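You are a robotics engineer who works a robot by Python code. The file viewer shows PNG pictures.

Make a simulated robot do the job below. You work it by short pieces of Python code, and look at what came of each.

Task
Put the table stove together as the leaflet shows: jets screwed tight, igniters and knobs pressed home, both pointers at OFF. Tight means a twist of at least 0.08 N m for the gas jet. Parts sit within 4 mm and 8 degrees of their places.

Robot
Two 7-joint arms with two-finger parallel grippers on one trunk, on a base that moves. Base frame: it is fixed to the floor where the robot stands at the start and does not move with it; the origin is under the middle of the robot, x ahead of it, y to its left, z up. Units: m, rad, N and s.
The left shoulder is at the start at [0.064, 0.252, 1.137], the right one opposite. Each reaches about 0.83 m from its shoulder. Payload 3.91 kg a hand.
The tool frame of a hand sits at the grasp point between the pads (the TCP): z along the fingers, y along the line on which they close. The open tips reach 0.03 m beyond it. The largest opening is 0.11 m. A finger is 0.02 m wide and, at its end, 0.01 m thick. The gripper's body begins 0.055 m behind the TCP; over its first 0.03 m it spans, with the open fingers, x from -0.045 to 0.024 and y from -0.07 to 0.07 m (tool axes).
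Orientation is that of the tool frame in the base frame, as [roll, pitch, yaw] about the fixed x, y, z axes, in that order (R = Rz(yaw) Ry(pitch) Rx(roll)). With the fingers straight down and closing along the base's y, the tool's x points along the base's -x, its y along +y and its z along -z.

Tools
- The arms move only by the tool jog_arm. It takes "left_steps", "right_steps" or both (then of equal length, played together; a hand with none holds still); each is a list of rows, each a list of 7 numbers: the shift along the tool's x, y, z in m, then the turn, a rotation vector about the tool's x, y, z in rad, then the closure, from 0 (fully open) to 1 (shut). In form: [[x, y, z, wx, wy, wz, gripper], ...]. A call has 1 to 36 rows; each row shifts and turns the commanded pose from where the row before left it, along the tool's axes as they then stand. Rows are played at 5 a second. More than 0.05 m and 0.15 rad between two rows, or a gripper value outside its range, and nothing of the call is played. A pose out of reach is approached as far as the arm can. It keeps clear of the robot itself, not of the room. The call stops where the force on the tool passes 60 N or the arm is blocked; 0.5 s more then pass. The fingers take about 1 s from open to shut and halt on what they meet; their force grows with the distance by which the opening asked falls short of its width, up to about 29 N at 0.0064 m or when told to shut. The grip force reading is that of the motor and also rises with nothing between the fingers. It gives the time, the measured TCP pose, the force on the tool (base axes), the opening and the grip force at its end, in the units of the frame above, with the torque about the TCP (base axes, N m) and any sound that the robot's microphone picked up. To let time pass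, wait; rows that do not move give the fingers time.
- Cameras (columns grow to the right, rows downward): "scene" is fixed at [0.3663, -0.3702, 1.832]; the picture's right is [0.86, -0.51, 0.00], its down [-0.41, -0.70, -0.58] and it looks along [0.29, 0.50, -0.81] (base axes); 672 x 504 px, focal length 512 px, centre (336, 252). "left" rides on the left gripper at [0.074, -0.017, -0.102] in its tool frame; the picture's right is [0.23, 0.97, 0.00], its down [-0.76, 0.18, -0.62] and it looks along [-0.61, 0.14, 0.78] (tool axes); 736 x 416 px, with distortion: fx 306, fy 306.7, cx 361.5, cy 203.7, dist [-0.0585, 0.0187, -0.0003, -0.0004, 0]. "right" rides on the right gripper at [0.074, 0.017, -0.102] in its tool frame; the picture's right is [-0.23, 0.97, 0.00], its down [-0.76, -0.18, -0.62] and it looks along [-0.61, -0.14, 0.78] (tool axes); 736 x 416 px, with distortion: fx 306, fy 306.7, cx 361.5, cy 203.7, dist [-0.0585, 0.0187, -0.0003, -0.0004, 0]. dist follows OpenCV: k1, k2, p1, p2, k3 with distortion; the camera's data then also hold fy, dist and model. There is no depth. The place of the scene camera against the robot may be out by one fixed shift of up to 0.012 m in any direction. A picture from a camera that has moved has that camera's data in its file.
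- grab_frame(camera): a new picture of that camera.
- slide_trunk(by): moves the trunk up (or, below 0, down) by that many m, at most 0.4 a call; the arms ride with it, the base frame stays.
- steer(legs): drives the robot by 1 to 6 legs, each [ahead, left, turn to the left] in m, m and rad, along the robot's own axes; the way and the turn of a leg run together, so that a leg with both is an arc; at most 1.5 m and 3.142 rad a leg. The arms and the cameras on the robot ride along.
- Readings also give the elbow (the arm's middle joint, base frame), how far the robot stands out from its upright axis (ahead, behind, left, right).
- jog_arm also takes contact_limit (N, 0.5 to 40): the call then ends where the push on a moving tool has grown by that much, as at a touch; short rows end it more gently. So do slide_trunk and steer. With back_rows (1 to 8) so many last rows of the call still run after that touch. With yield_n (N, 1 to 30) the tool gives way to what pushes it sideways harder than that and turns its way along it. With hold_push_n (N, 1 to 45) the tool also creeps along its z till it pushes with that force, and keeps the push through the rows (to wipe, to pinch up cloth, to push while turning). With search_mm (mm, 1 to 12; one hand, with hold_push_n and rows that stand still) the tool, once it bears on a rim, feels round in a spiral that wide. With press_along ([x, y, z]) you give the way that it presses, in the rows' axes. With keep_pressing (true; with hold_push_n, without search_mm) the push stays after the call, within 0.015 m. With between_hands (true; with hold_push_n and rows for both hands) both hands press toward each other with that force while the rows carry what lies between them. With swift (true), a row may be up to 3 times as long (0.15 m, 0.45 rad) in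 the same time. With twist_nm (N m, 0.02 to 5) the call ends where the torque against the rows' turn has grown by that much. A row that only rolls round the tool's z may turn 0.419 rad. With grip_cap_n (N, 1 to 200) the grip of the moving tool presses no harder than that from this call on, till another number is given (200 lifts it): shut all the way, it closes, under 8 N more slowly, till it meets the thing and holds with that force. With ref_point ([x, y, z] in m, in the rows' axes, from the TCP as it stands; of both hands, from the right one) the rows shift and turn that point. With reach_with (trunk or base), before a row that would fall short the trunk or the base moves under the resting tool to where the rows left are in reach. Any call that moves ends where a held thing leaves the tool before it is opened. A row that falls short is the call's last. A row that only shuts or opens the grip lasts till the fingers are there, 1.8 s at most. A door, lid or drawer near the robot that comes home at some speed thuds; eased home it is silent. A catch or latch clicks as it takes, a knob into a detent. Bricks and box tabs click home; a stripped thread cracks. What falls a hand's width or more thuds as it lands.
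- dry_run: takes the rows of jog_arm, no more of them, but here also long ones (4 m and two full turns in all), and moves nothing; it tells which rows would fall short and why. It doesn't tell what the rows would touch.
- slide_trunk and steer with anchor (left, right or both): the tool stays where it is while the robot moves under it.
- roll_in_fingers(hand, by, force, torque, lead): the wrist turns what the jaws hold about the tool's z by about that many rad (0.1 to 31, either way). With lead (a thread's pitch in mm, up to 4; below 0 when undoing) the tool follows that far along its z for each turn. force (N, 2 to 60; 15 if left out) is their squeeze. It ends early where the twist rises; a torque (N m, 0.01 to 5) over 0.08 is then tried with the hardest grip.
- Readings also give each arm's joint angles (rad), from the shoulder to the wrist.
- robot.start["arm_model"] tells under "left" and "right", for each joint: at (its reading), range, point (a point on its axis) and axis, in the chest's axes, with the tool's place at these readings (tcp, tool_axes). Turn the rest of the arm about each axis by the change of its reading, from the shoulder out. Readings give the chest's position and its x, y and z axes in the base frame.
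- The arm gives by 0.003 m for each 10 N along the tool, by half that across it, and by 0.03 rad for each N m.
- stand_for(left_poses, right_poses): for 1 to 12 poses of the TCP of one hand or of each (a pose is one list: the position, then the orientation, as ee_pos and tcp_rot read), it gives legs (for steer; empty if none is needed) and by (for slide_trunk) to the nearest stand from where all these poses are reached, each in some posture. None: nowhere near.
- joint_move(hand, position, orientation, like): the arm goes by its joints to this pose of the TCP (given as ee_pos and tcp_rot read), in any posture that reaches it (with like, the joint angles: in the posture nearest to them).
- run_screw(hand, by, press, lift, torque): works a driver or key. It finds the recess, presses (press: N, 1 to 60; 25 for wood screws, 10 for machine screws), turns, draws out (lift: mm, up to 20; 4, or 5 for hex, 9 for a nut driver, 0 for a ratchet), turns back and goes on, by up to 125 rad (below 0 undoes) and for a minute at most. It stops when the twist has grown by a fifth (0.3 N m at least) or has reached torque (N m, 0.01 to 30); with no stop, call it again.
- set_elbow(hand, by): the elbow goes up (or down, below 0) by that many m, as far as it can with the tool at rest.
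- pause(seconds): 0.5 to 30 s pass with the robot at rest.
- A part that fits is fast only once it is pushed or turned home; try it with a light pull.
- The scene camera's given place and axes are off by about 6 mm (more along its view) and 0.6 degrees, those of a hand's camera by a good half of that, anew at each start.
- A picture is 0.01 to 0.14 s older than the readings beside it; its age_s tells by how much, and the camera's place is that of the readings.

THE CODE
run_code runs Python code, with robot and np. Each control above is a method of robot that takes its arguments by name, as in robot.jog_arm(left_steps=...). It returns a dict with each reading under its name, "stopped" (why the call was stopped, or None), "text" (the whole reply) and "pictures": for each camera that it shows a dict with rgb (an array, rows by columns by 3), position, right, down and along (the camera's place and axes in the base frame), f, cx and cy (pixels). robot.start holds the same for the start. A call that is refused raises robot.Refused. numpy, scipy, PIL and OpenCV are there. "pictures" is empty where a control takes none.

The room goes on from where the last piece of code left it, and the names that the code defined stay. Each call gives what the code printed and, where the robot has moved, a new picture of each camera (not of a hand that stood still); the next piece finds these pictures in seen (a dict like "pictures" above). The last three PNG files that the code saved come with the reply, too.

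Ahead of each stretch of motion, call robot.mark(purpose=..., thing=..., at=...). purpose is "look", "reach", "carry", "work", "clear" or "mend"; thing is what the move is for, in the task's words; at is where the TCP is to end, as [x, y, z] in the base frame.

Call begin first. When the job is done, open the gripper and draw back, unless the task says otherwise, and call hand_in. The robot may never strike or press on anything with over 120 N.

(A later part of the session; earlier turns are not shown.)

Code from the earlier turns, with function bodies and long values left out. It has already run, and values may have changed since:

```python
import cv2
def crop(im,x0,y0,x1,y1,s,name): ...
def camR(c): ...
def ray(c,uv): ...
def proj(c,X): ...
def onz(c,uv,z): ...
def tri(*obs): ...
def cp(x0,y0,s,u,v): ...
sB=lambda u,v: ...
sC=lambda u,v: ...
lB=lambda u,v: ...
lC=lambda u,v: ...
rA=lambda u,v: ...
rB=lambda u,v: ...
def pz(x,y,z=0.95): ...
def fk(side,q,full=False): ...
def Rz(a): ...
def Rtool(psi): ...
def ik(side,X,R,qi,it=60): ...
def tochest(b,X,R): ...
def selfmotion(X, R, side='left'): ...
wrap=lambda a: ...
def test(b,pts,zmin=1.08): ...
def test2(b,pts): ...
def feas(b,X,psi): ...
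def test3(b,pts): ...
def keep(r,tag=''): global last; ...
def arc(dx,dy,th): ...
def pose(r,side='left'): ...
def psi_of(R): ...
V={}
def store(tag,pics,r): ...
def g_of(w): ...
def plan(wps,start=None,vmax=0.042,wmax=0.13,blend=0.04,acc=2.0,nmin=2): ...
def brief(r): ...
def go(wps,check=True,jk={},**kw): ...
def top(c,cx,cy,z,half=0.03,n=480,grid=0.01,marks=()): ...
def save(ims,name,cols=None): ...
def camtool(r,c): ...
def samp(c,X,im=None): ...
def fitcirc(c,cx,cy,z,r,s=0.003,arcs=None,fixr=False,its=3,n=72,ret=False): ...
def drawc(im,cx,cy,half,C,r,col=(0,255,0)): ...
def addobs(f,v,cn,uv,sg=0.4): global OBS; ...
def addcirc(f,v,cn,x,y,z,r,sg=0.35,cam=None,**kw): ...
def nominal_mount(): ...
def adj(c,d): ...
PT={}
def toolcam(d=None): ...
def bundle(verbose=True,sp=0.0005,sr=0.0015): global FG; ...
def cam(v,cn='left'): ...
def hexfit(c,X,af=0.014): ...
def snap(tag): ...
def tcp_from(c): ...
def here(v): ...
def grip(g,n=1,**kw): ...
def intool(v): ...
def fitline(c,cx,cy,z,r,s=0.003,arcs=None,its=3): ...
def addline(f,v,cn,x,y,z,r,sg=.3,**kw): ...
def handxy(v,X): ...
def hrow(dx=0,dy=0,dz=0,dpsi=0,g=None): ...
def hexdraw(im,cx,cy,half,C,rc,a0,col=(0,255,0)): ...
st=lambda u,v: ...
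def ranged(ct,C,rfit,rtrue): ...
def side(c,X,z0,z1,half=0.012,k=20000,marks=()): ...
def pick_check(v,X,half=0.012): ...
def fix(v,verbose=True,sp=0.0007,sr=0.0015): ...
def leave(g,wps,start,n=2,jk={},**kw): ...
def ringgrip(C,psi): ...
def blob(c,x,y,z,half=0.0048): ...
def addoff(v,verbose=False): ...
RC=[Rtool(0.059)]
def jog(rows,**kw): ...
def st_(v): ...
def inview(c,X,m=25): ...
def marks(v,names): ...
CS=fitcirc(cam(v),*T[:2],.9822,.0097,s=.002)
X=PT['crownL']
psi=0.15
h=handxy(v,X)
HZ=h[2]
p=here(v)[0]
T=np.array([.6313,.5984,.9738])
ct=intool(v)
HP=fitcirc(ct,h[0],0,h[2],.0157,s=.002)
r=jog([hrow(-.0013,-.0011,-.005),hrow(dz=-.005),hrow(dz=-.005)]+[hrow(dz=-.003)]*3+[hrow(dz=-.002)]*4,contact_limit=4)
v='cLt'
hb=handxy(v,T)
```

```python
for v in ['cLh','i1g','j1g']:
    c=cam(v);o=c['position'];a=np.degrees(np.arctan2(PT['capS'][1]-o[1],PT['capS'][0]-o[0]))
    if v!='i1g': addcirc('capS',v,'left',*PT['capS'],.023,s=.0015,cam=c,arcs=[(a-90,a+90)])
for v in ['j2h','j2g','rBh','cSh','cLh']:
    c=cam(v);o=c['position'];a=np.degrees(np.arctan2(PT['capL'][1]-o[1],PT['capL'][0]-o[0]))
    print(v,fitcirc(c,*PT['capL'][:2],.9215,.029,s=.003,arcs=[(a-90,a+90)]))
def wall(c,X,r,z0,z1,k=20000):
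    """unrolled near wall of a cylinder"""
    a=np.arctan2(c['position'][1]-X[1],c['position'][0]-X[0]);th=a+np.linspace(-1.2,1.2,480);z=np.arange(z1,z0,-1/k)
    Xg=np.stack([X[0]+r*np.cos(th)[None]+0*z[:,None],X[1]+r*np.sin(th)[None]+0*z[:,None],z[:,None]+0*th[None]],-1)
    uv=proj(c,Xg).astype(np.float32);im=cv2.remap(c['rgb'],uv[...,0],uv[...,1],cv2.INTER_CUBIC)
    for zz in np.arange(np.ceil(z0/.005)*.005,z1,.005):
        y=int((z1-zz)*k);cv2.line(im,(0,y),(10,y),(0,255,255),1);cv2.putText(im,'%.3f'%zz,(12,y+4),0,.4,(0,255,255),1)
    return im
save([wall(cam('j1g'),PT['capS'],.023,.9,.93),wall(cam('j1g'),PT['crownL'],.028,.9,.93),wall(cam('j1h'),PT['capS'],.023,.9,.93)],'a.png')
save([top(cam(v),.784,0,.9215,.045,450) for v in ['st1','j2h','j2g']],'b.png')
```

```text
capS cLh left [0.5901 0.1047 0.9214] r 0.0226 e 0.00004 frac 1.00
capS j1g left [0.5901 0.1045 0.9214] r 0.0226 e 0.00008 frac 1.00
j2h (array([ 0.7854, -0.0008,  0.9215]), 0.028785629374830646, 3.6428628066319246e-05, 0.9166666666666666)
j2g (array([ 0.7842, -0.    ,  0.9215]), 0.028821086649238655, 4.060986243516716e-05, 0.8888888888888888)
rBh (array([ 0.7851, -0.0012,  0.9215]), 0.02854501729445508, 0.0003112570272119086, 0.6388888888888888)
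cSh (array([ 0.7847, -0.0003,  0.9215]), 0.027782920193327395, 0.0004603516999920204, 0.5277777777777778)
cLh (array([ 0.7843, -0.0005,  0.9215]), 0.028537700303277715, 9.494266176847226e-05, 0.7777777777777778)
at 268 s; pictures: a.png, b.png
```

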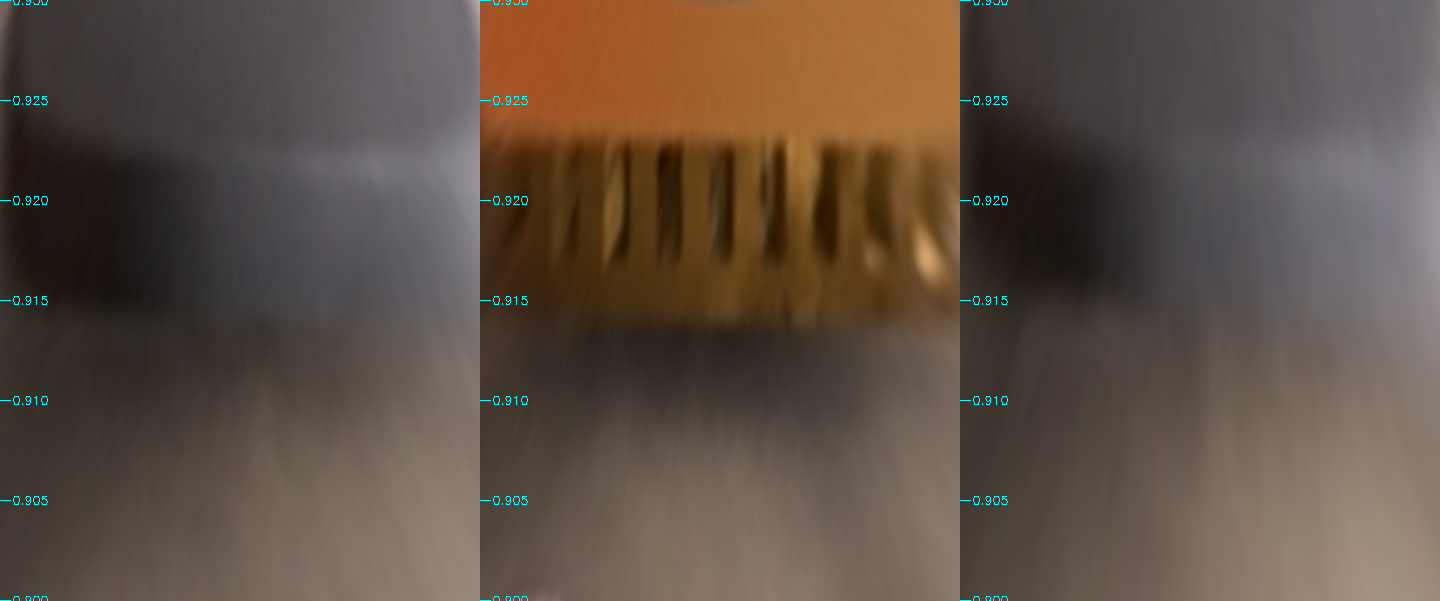

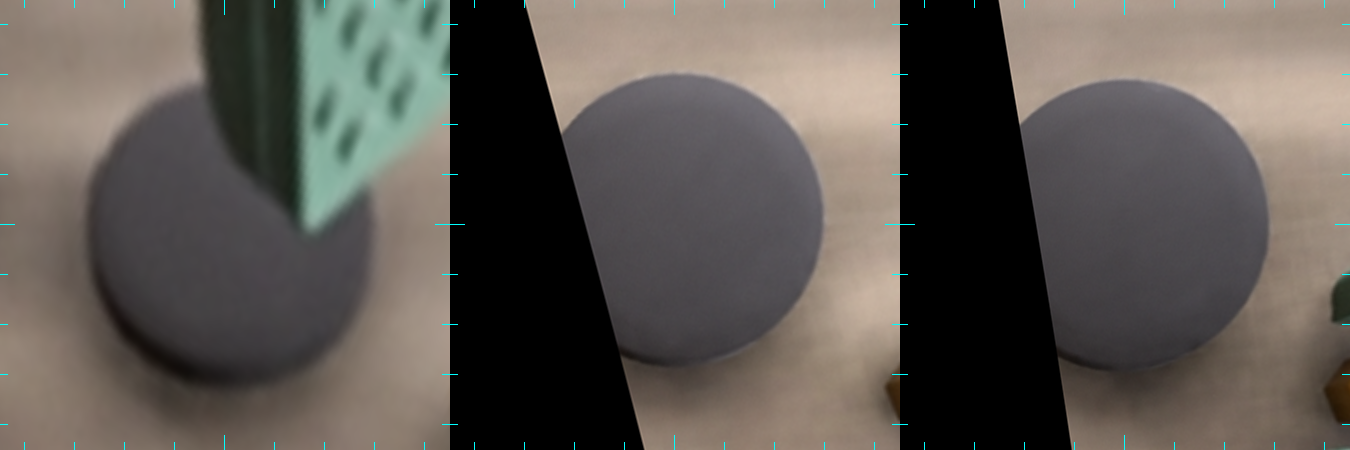

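```python
PT['capL']=np.array([.7847,-.0003,.9215]);PT['capS']=np.array([.5901,.1046,.9214])
robot.mark(purpose='clear',thing='large crown',at=[0.631,0.599,1.05])
r=grip(g_of(.067));v='cLo';snap(v);addoff(v);fix(v);p=here(v)[0]
CL=fitcirc(cam(v),*T[:2],.9828,.0158,s=.002);print('crown on stove',CL)
X=PT['capS'];psi=0.0
robot.mark(purpose='reach',thing='small cap',at=[X[0],X[1],0.972])
r=go([((p[0],p[1],1.055),None,None),((X[0]+.01,X[1]+.1,1.05),psi,g_of(.058)),((X[0],X[1]+.003,1.02),psi,None),((X[0],X[1],0.972),psi,None)],start=(p,RC[0]))
v='kSh';snap(v);c=cam(v);addcirc('capS',v,'left',*X,.0226,s=.003,cam=c,arcs=[(-90,90)]);fix(v);h=handxy(v,X);print(h,r['left_joint angles'])
save([drawc(top(intool(v),0,0,h[2],.04,600),0,0,.04,h,.0226),top(cam('cLo'),*PT['seatL'][:2],.9828,.04,600)],'a.png')
```

```text
t 268.1 p [0.6314 0.5984 1.0044] psi 0.058 tilt [ 0.001 -0.002] F [-0.2, -0.7, -0.4] T [0.01, 0.03, 0.01] w 0.0676 gf 0.2 stop: None
    ["left joints allow a turn about the tool's z of: [2.793, -3.142]", 'stops so far: 2']
fix cLo 1 [-0.0003 -0.     -0.0002  0.     -0.0004 -0.    ] cost 0.2 tcp [0.6306 0.5986 1.0061]
crown on stove (array([0.6322, 0.5988, 0.9828]), 0.015999189013966388, 5.968647301144228e-05, 0.9583333333333334)
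t 271.9 p [0.5901 0.1049 0.9691] psi 0.006 tilt [0.001 0.003] F [-0.1, -0.8, 0.1] T [0.0, 0.03, 0.01] w 0.059 gf 0.2 stop: None
    ["left joints allow a turn about the tool's z of: [4.363, -1.396]", 'stops so far: 2']
capS kSh left [0.5901 0.1043 0.9214] r 0.0227 e 0.00004 frac 1.00
fix kSh 1 [ 0.0002  0.      0.     -0.      0.0002  0.    ] cost 0.1 tcp [0.5899 0.1044 0.9704]
[ 0.0003  0.0003 -0.049 ] [-0.969, 1.546, 1.527, 2.206, 1.621, -1.641, 1.461]
at 272 s; pictures: scene, left, a.png
```

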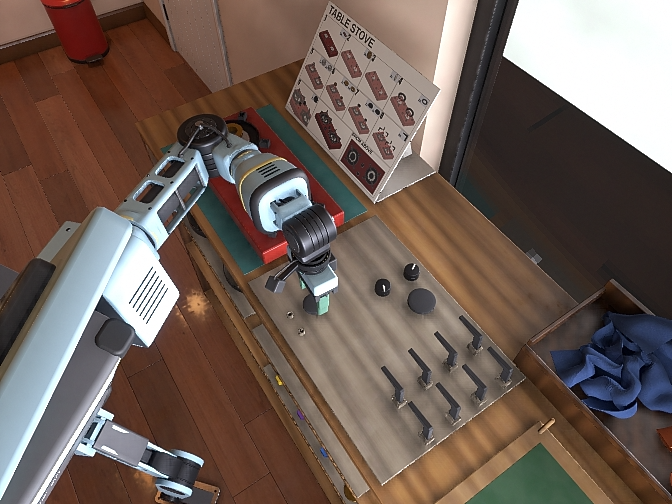

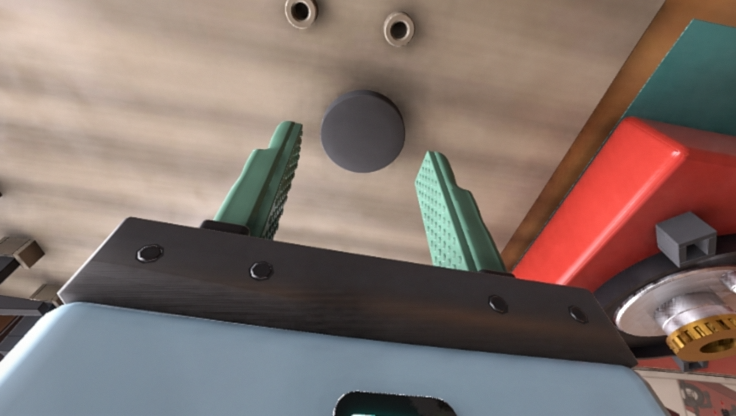

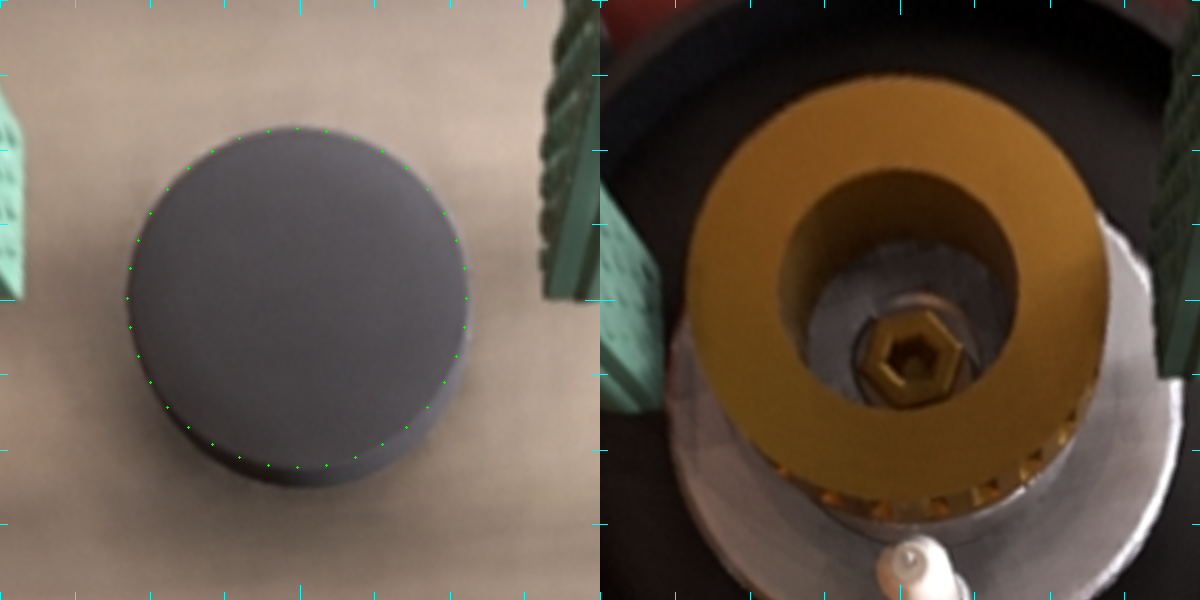

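```python
r=jog([hrow(.5*h[0],.5*h[1],-.008),hrow(dz=-.009),hrow(dz=-.005),hrow(dz=-.0025)])
v='kSg';snap(v);addcirc('capS',v,'left',*X,.0226,s=.003,cam=cam(v),arcs=[(-80,80)]);fix(v);h=handxy(v,X);print(h)
assert not r['stopped'] and abs(r['left_ft_force'][2])<3 and np.abs(h[:2]).max()<.003
r=grip(1.0);snap('kSc')
assert 0.041<r['left_gripper_width']<0.049
print(fitcirc(intool('kSc'),h[0],0,h[2],.0226,s=.002,arcs=[(-60,60)]));HZ=h[2]
p=here(v)[0];T=np.array([.6463,.3487,.9828])
robot.mark(purpose='carry',thing='small cap',at=[T[0],T[1],1.04])
r=go([((p[0],p[1],1.065),None,None),((T[0],T[1],1.068),0.06,None),((T[0],T[1],1.04),0.06,None)],start=(p,RC[0]),blend=0.03)
v='kSp';snap(v);ct=intool(v)
HP=fitcirc(ct,h[0],0,h[2],.0226,s=.002,arcs=[(-60,60)]);print(HP)
addoff(v,True);fix(v);hb=handxy(v,T);print(hb)
print(fitcirc(ct,*hb,.022,s=.0015,arcs=[(130,250)],fixr=True))
save([drawc(top(ct,0,0,h[2],.045,600),0,0,.045,HP[0],.0226),drawc(top(ct,0,0,hb[2],.045,600),0,0,.045,hb,.022)],'a.png')
```

```text
t 273.0 p [0.5927 0.1043 0.9456] psi 0.006 tilt [0.001 0.001] F [-0.1, -0.7, 0.0] T [0.02, -0.03, 0.0] w 0.059 gf 0.1 stop: None
    ["left joints allow a turn about the tool's z of: [4.363, -1.396]", 'stops so far: 2']
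capS kSg left [0.5897 0.105  0.9214] r 0.0228 e 0.00003 frac 1.00
fix kSg 1 [-0.0004  0.0002  0.     -0.0002 -0.0003 -0.    ] cost 0.2 tcp [0.5911 0.104  0.9465]
[-0.001   0.0006 -0.0251]
t 274.0 p [0.5912 0.1044 0.9455] psi 0.006 tilt [0.001 0.001] F [0.4, 0.9, 0.4] T [0.02, -0.01, 0.02] w 0.0448 gf 28.6 stop: None
    ["left joints allow a turn about the tool's z of: [4.363, -1.396]", 'stops so far: 2']
(array([-0.    ,  0.0001, -0.0251]), 0.02268412659353298, 3.62591837077611e-05, 1.0)
t 276.9 p [0.6462 0.3496 1.0395] psi 0.060 tilt [ 0.005 -0.004] F [-0.5, -0.4, -2.3] T [0.03, 0.02, 0.01] w 0.0448 gf 28.8 stop: None
    ["left joints allow a turn about the tool's z of: [3.665, -2.269]", 'stops so far: 2']
(array([ 0.    , -0.0004, -0.0251]), 0.023173138012589748, 6.07338690301433e-05, 1.0)
offF kSp [0.6711 0.4744 0.9502] 26.0
offN kSp [0.5919 0.4699 0.9502] 27.9
fix kSp 2 [ 0.0002  0.0011 -0.     -0.0009  0.0001  0.0006] cost 1.5 tcp [0.646  0.3482 1.0391]
[ 0.0002  0.0003 -0.0563]
(array([-0.0004,  0.0004, -0.0563]), 0.022, 0.00027201542126628793, 0.7083333333333334)
at 277 s; pictures: scene, left, a.png
```

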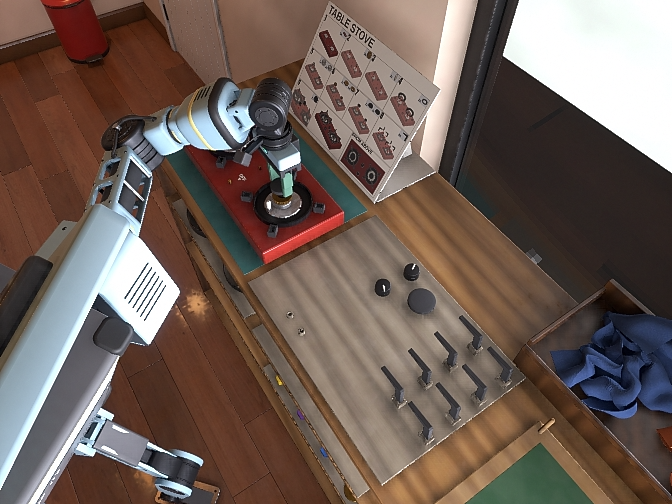

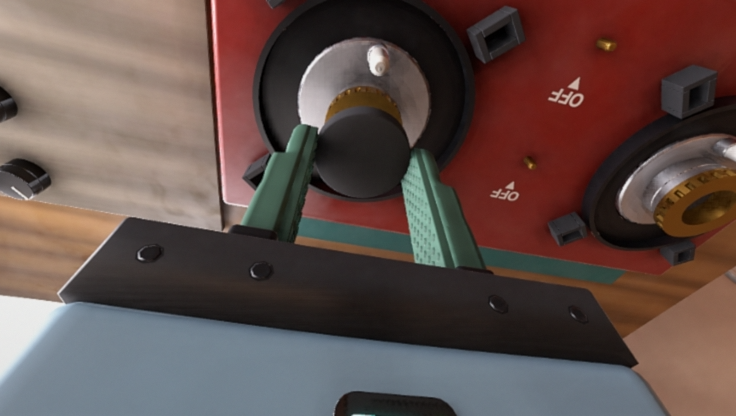

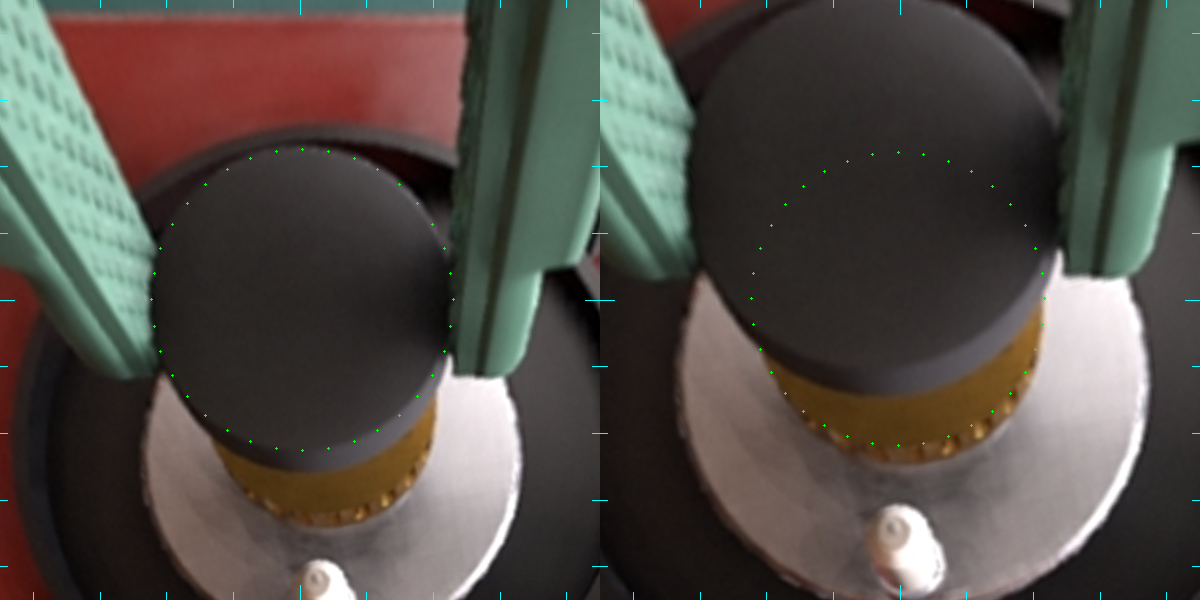

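```python
robot.mark(purpose='carry',thing='small cap',at=[0.646,0.349,1.015])
r=jog([hrow(0,.0004,-.005),hrow(dz=-.005),hrow(dz=-.005)]+[hrow(dz=-.003)]*2+[hrow(dz=-.002)]*5,contact_limit=4)
v='kSt';snap(v);addoff(v,True);fix(v);hb=handxy(v,T);print(hb)
print(fitcirc(cam(v),*T[:2],here(v)[0][2]+HZ,.0226,s=.002,arcs=[(-60,60)]))
crop(V[v]['left']['rgb'],250,40,480,230,5,'a.png')
```

```text
t 279.2 p [0.6454 0.3499 1.0144] psi 0.060 tilt [ 0.003 -0.004] F [0.8, 0.9, 0.1] T [-0.05, -0.01, 0.01] w 0.0448 gf 29.0 stop: stopped in row 9 (left hand): the force on the tool changed by as much as was asked; the commanded pose now lies on the row's line, as far along as the tool got
    ["left joints allow a turn about the tool's z of: [3.665, -2.269]", 'stops so far: 2', "stopped in row 9 (left hand): the force on the tool changed by as much as was asked; the commanded pose now lies on the row's line, as far along as the tool got"]
offF kSt [0.6739 0.4756 0.9502] 26.7
offN kSt [0.5941 0.4712 0.9502] 28.7
fix kSt 2 [ 0.0003 -0.0008 -0.0005  0.0006  0.0006 -0.0004] cost 1.2 tcp [0.6454 0.3497 1.0149]
[ 0.0007 -0.0011 -0.0321]
(array([0.6466, 0.3495, 0.9898]), 0.02211124880133699, 8.41145900240571e-05, 0.9583333333333334)
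at 279 s; pictures: scene, left, a.png
```

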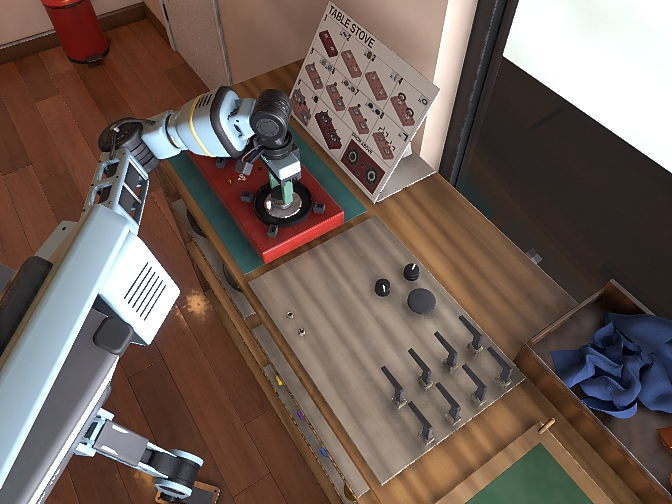

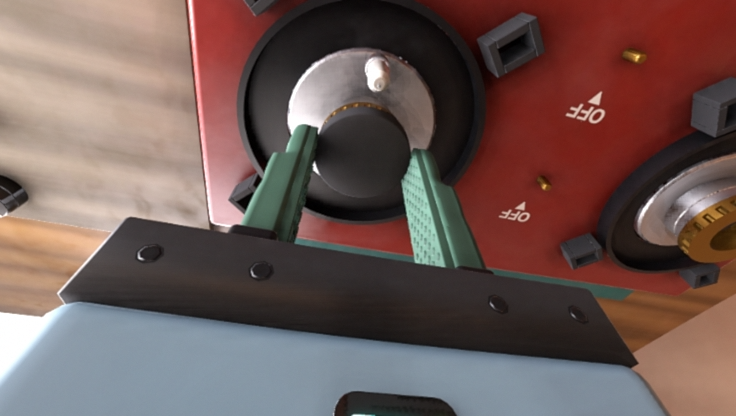

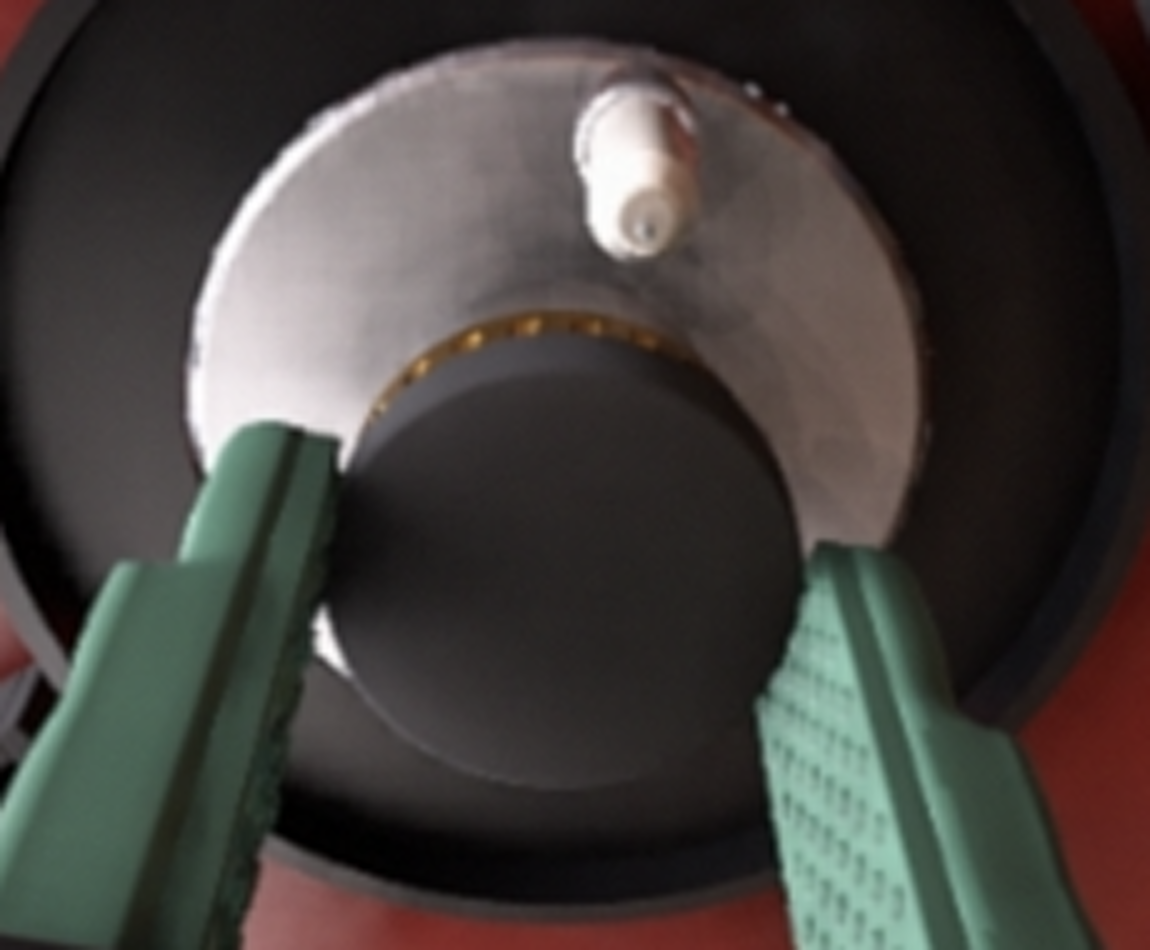

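```python
robot.mark(purpose='clear',thing='small cap',at=[0.646,0.349,1.06])
r=grip(g_of(.069));v='kSo';snap(v);addoff(v);fix(v);p=here(v)[0]
X=PT['capL'];psi=0.0
robot.mark(purpose='reach',thing='large cap',at=[X[0],X[1],0.972])
r=go([((p[0],p[1],1.06),None,None),((X[0]-.003,X[1]+.005,1.04),psi,None),((X[0],X[1],0.972),psi,None)],start=(p,RC[0]))
v='kLh';snap(v);c=cam(v);addcirc('capL',v,'left',*X,.0287,s=.004,cam=c,arcs=[(-90,90)]);fix(v);h=handxy(v,X);print(h,r['left_joint angles'])
save([drawc(top(intool(v),0,0,h[2],.04,600),0,0,.04,h,.0287),top(cam('kSo'),*PT['seatR'][:2],.9905,.04,600)],'a.png')
```

```text
t 279.9 p [0.6454 0.3498 1.0143] psi 0.060 tilt [ 0.003 -0.004] F [-0.1, -0.1, 0.3] T [0.01, -0.02, 0.02] w 0.0693 gf 0.0 stop: None
    ["left joints allow a turn about the tool's z of: [3.665, -2.269]", 'stops so far: 2']
fix kSo 2 [ 0.0003 -0.0008 -0.0005  0.0006  0.0006 -0.0004] cost 1.2 tcp [0.6454 0.3496 1.0149]
t 283.1 p [0.7846 0.0011 0.9726] psi 0.002 tilt [-0.005 -0.003] F [0.3, -0.2, -1.0] T [0.01, 0.01, -0.01] w 0.0693 gf 0.0 stop: None
    ["left joints allow a turn about the tool's z of: [4.014, -1.92]", 'stops so far: 2']
capL kLh left [ 0.7856 -0.0011  0.9215] r 0.0288 e 0.00004 frac 1.00
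fix kLh 1 [ 0.0008 -0.0005 -0.0001  0.0004  0.0005  0.0001] cost 1.0 tcp [0.7847 0.001  0.9733]
[-0.0001 -0.0011 -0.0518] [-0.897, 2.094, 1.307, 1.215, 1.696, -1.527, 0.997]
at 283 s; pictures: scene, left, a.png
```

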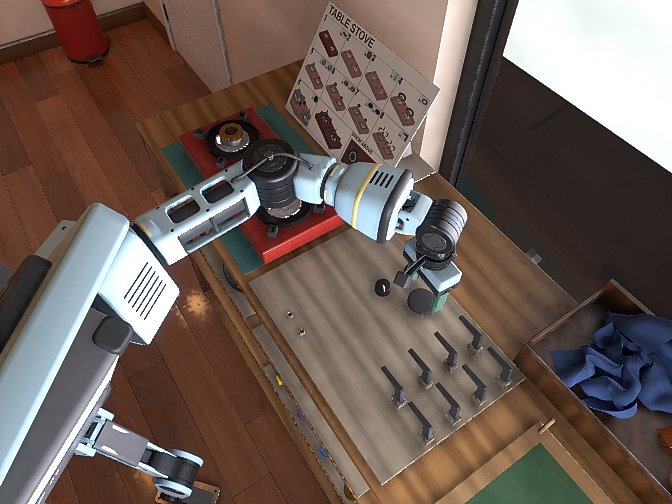

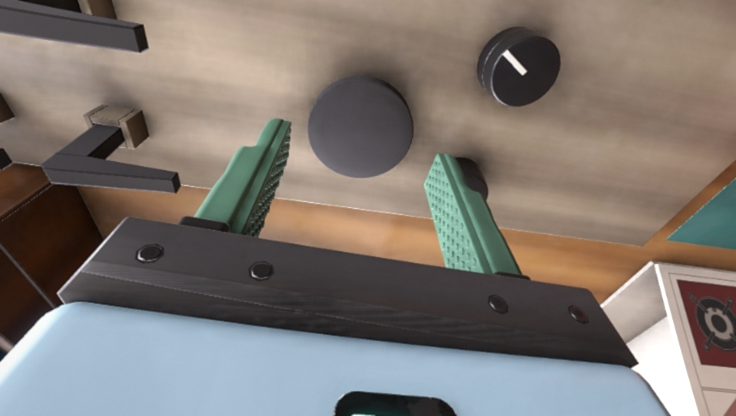

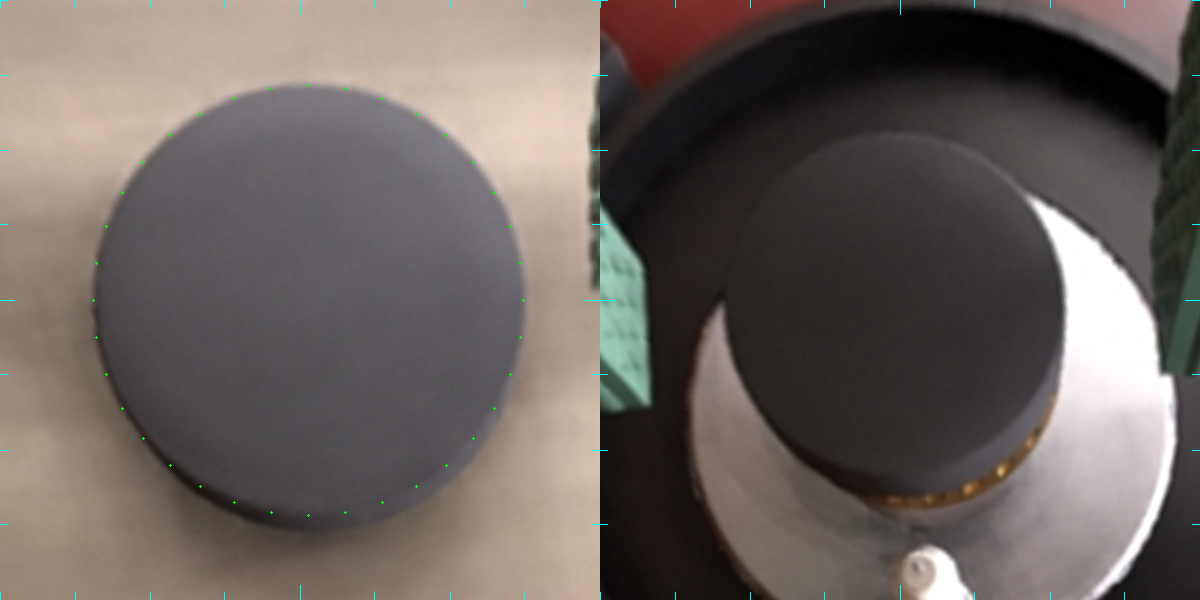

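```python
r=jog([hrow(.7*h[0],.7*h[1],-.009),hrow(dz=-.010),hrow(dz=-.006),hrow(dz=-.0025)])
v='kLg';snap(v);addcirc('capL',v,'left',*X,.0287,s=.003,cam=cam(v),arcs=[(-80,80)]);fix(v);h=handxy(v,X);print(h)
assert not r['stopped'] and abs(r['left_ft_force'][2])<3 and np.abs(h[:2]).max()<.003
r=grip(1.0);snap('kLc')
assert 0.053<r['left_gripper_width']<0.061
print(fitcirc(intool('kLc'),h[0],0,h[2],.0287,s=.002,arcs=[(-60,60)]));HZ=h[2]
p=here(v)[0];T=np.array([.6317,.5986,.9828])
robot.mark(purpose='carry',thing='large cap',at=[T[0],T[1],1.04])
r=go([((p[0],p[1],1.065),None,None),((0.69,0.33,1.072),None,None),((T[0],T[1],1.068),0.06,None),((T[0],T[1],1.04),0.06,None)],start=(p,RC[0]),blend=0.03)
v='kLp';snap(v);ct=intool(v)
HP=fitcirc(ct,h[0],0,h[2],.0287,s=.002,arcs=[(-60,60)]);print(HP)
addoff(v,True);fix(v);hb=handxy(v,T);print(hb)
print(fitcirc(ct,*hb,.028,s=.0015,arcs=[(130,250)],fixr=True))
save([drawc(top(ct,0,0,h[2],.045,600),0,0,.045,HP[0],.0287),drawc(top(ct,0,0,hb[2],.045,600),0,0,.045,hb,.028)],'a.png')
```

```text
t 284.2 p [ 0.7853 -0.0004  0.9454] psi 0.002 tilt [-0.005 -0.003] F [0.1, 0.1, 0.1] T [-0.02, -0.02, 0.02] w 0.0693 gf 0.1 stop: None
    ["left joints allow a turn about the tool's z of: [4.014, -1.92]", 'stops so far: 2']
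capL kLg left [ 0.7854 -0.0005  0.9215] r 0.0287 e 0.00004 frac 1.00
fix kLg 1 [ 0.0003 -0.0005 -0.0001  0.0003  0.0002  0.    ] cost 0.4 tcp [ 0.7849 -0.0004  0.944 ]
[-0.0003  0.0002 -0.0225]
t 285.5 p [ 0.7853 -0.0003  0.9456] psi 0.002 tilt [-0.003 -0.003] F [0.1, 0.0, 0.3] T [0.02, 0.0, 0.02] w 0.0564 gf 29.1 stop: None
    ["left joints allow a turn about the tool's z of: [4.014, -1.92]", 'stops so far: 2']
(array([-0.0002, -0.0001, -0.0225]), 0.028483842243055633, 7.538842382146665e-05, 1.0)
t 290.1 p [0.6307 0.5982 1.0394] psi 0.062 tilt [ 0.002 -0.004] F [0.0, 0.9, -2.4] T [0.0, -0.02, -0.01] w 0.0564 gf 28.7 stop: None
    ["left joints allow a turn about the tool's z of: [2.793, -2.967]", 'stops so far: 2']
(array([-0.0012, -0.0004, -0.0225]), 0.029527692154096175, 0.00010350365274640859, 1.0)
offF kLp [0.6717 0.4767 0.9502] 26.8
fix kLp 1 [-0.0006  0.0005 -0.0002 -0.0004 -0.0006 -0.0004] cost 0.9 tcp [0.6317 0.5979 1.0406]
[-0.0002  0.0007 -0.0578]
(array([ 0.0001, -0.0001, -0.0578]), 0.028, 0.00020098496101654713, 0.8333333333333334)
at 290 s; pictures: scene, left, a.png
```

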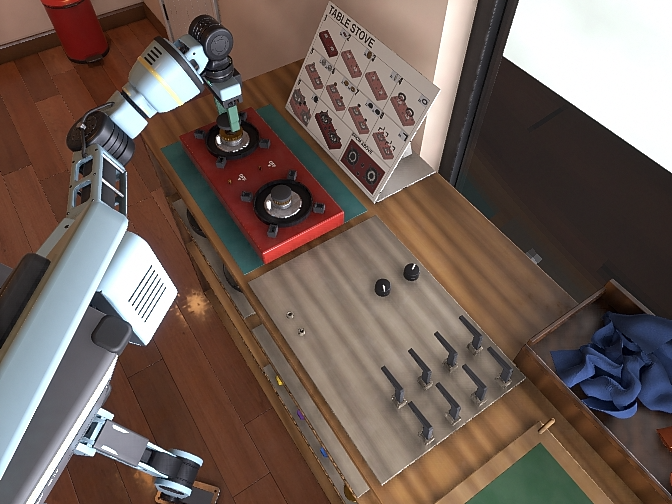

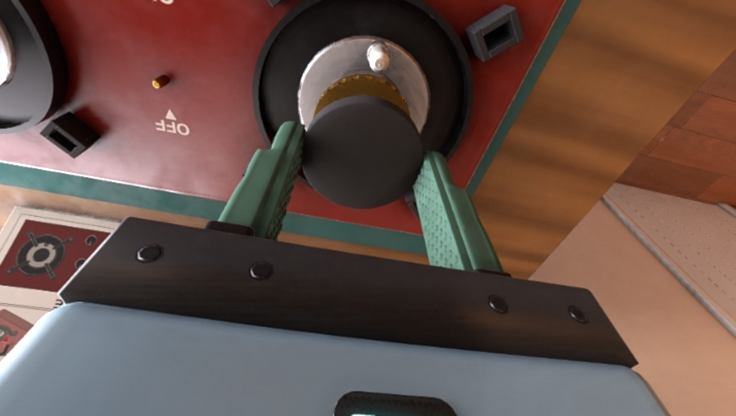

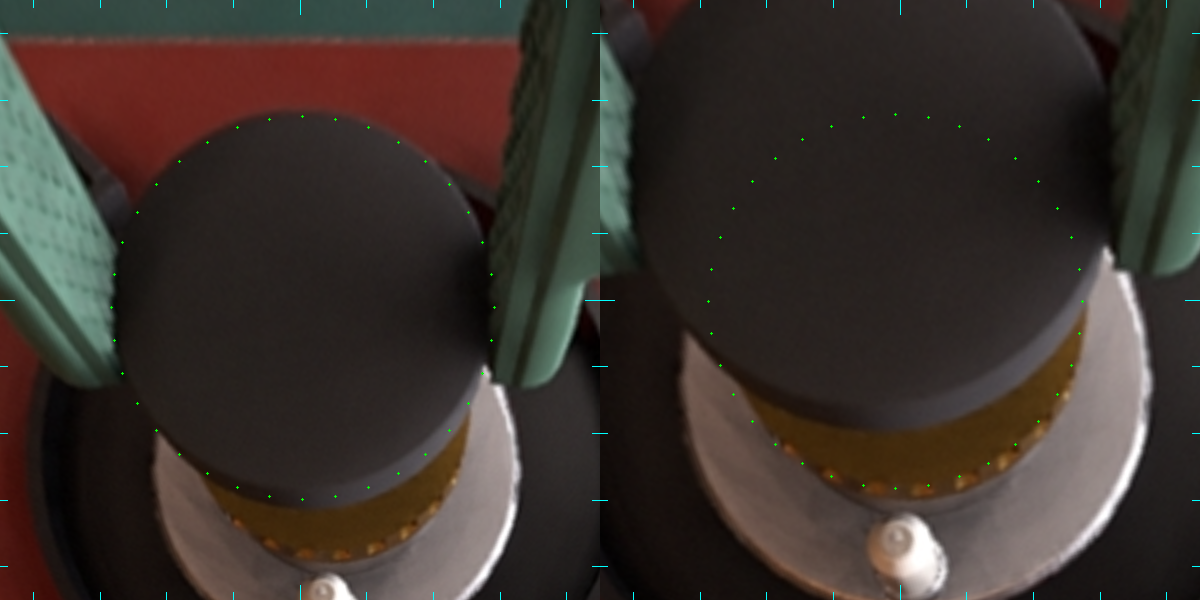

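```python
robot.mark(purpose='carry',thing='large cap',at=[0.631,0.599,1.014])
r=jog([hrow(0,.0003,-.005),hrow(dz=-.005),hrow(dz=-.005)]+[hrow(dz=-.003)]*3+[hrow(dz=-.002)]*4,contact_limit=4)
v='kLt';snap(v);addoff(v,True);fix(v);hb=handxy(v,T);print(hb)
crop(V[v]['left']['rgb'],250,40,480,230,5,'a.png')
# pan supports and sockets, from the pictures so far
crop(V['bLh']['left']['rgb'],440,120,700,370,5,'b.png')
crop(V['kLh']['left']['rgb'],0,0,230,210,5,'c.png')
```

```text
t 292.8 p [0.6305 0.5988 1.0141] psi 0.062 tilt [ 0.002 -0.004] F [-0.4, -0.4, -2.1] T [0.01, 0.01, 0.01] w 0.0564 gf 29.1 stop: stopped in row 10 (left hand): the force on the tool changed by as much as was asked; the commanded pose now lies on the row's line, as far along as the tool got
    ["left joints allow a turn about the tool's z of: [2.793, -3.142]", 'stops so far: 2', "stopped in row 10 (left hand): the force on the tool changed by as much as was asked; the commanded pose now lies on the row's line, as far along as the tool got"]
offF kLt [0.6717 0.4758 0.9502] 26.8
fix kLt 1 [-0.0001  0.0006  0.0001 -0.0005 -0.     -0.0003] cost 0.5 tcp [0.6318 0.5987 1.014 ]
[-0.0002 -0.0001 -0.0312]
at 293 s; pictures: scene, left, a.png, b.png, c.png
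```

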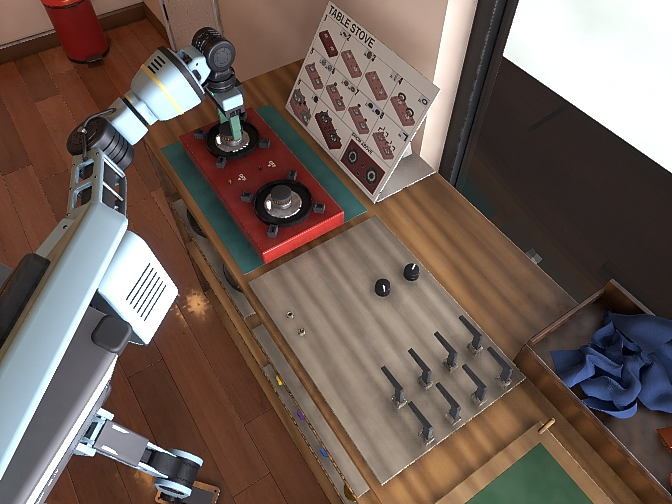

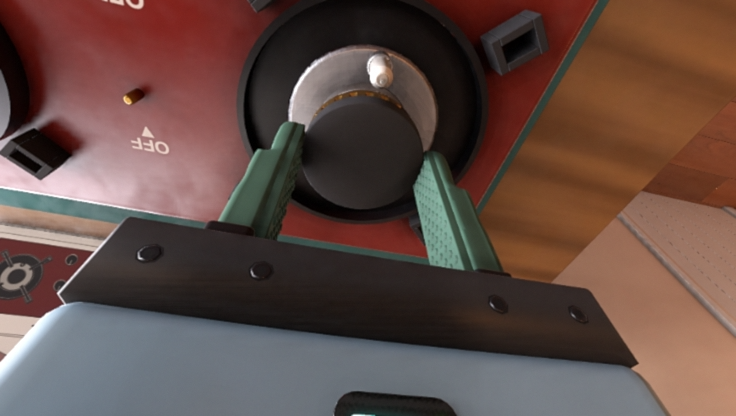

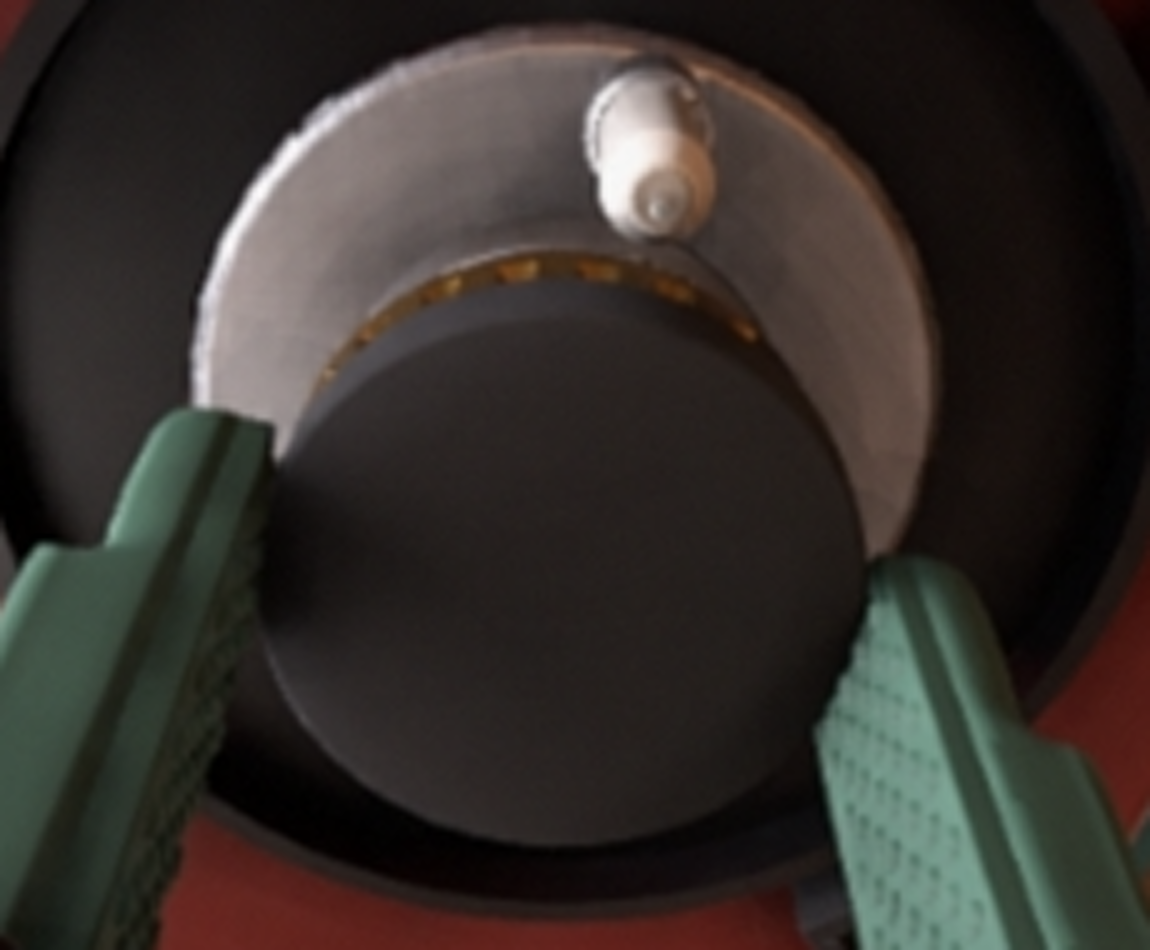

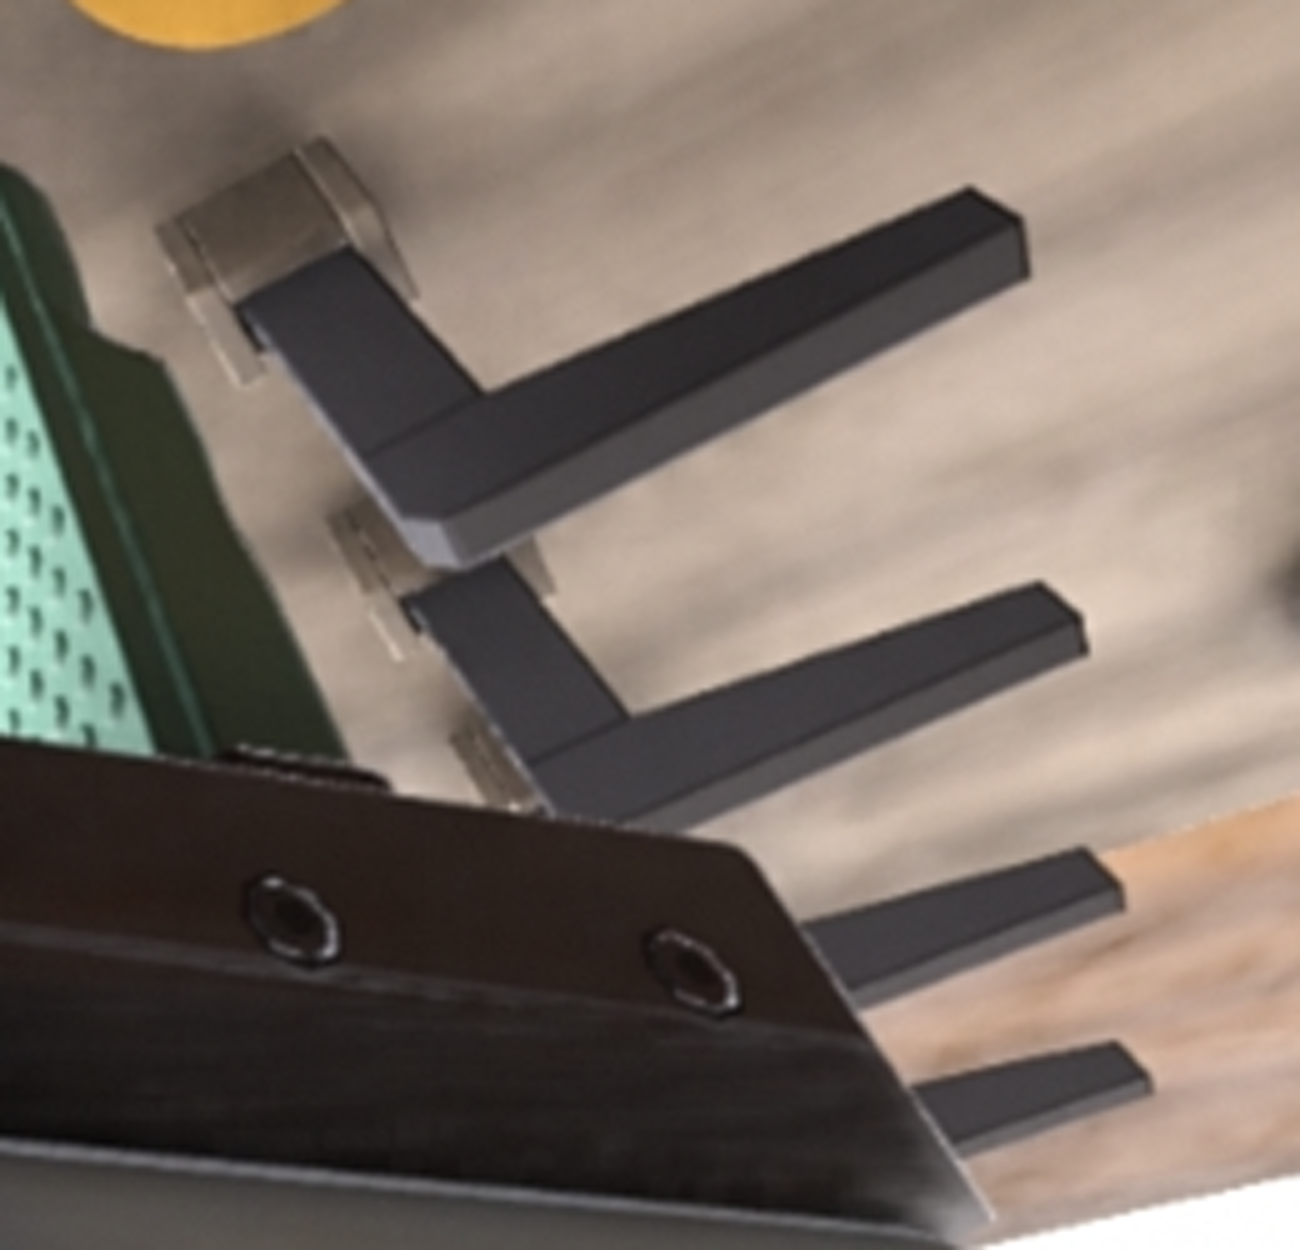

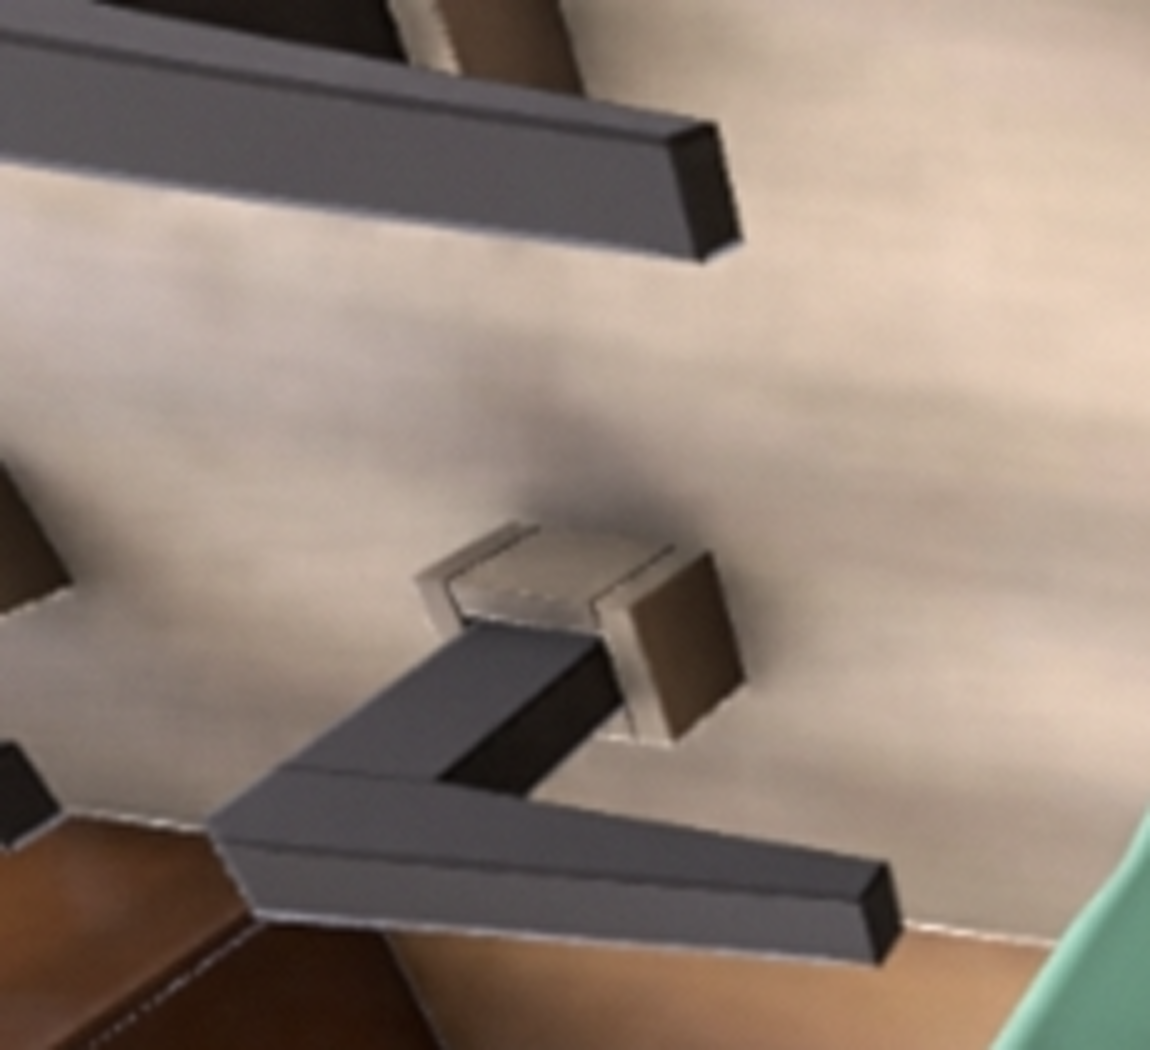

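```python
SA=np.arctan2(*(PT['seatL']-PT['seatR'])[[1,0]])-np.pi/2;print('stove yaw',SA)
SK={}
for b in 'RL':
    for nm,a in [('FL',45),('NL',135),('NR',225),('FR',315)]:
        ang=SA+np.radians(a);SK[b+nm]=(PT['seat'+b][:2]+0.0849*np.array([np.cos(ang),np.sin(ang)]),ang)
def rectpts(C,ang,L,W,z):
    u=np.array([np.cos(ang),np.sin(ang)]);w=np.array([-u[1],u[0]])
    return [np.r_[C[:2]+a*L/2*u+b*W/2*w,z] for a,b in [(1,1),(1,-1),(-1,-1),(-1,1)]]
ims=[]
for k,vs in {'RNL':['sR1','i1p','rAq','bSt'],'RFR':['sR1','sR2','sR4','sR5'],'LNL':['i2p','i2q','sL3','kLt'],'LFR':['sR1','sL1','sL3','i2p']}.items():
    C,ang=SK[k]
    for v in vs: ims.append(top(cam(v),*C,.968,.02,360,.005,marks=rectpts(C,ang,.024,.018,.968)))
save(ims,'a.png',4)
```

```text
stove yaw 0.059096155113729454
at 293 s; pictures: a.png
```

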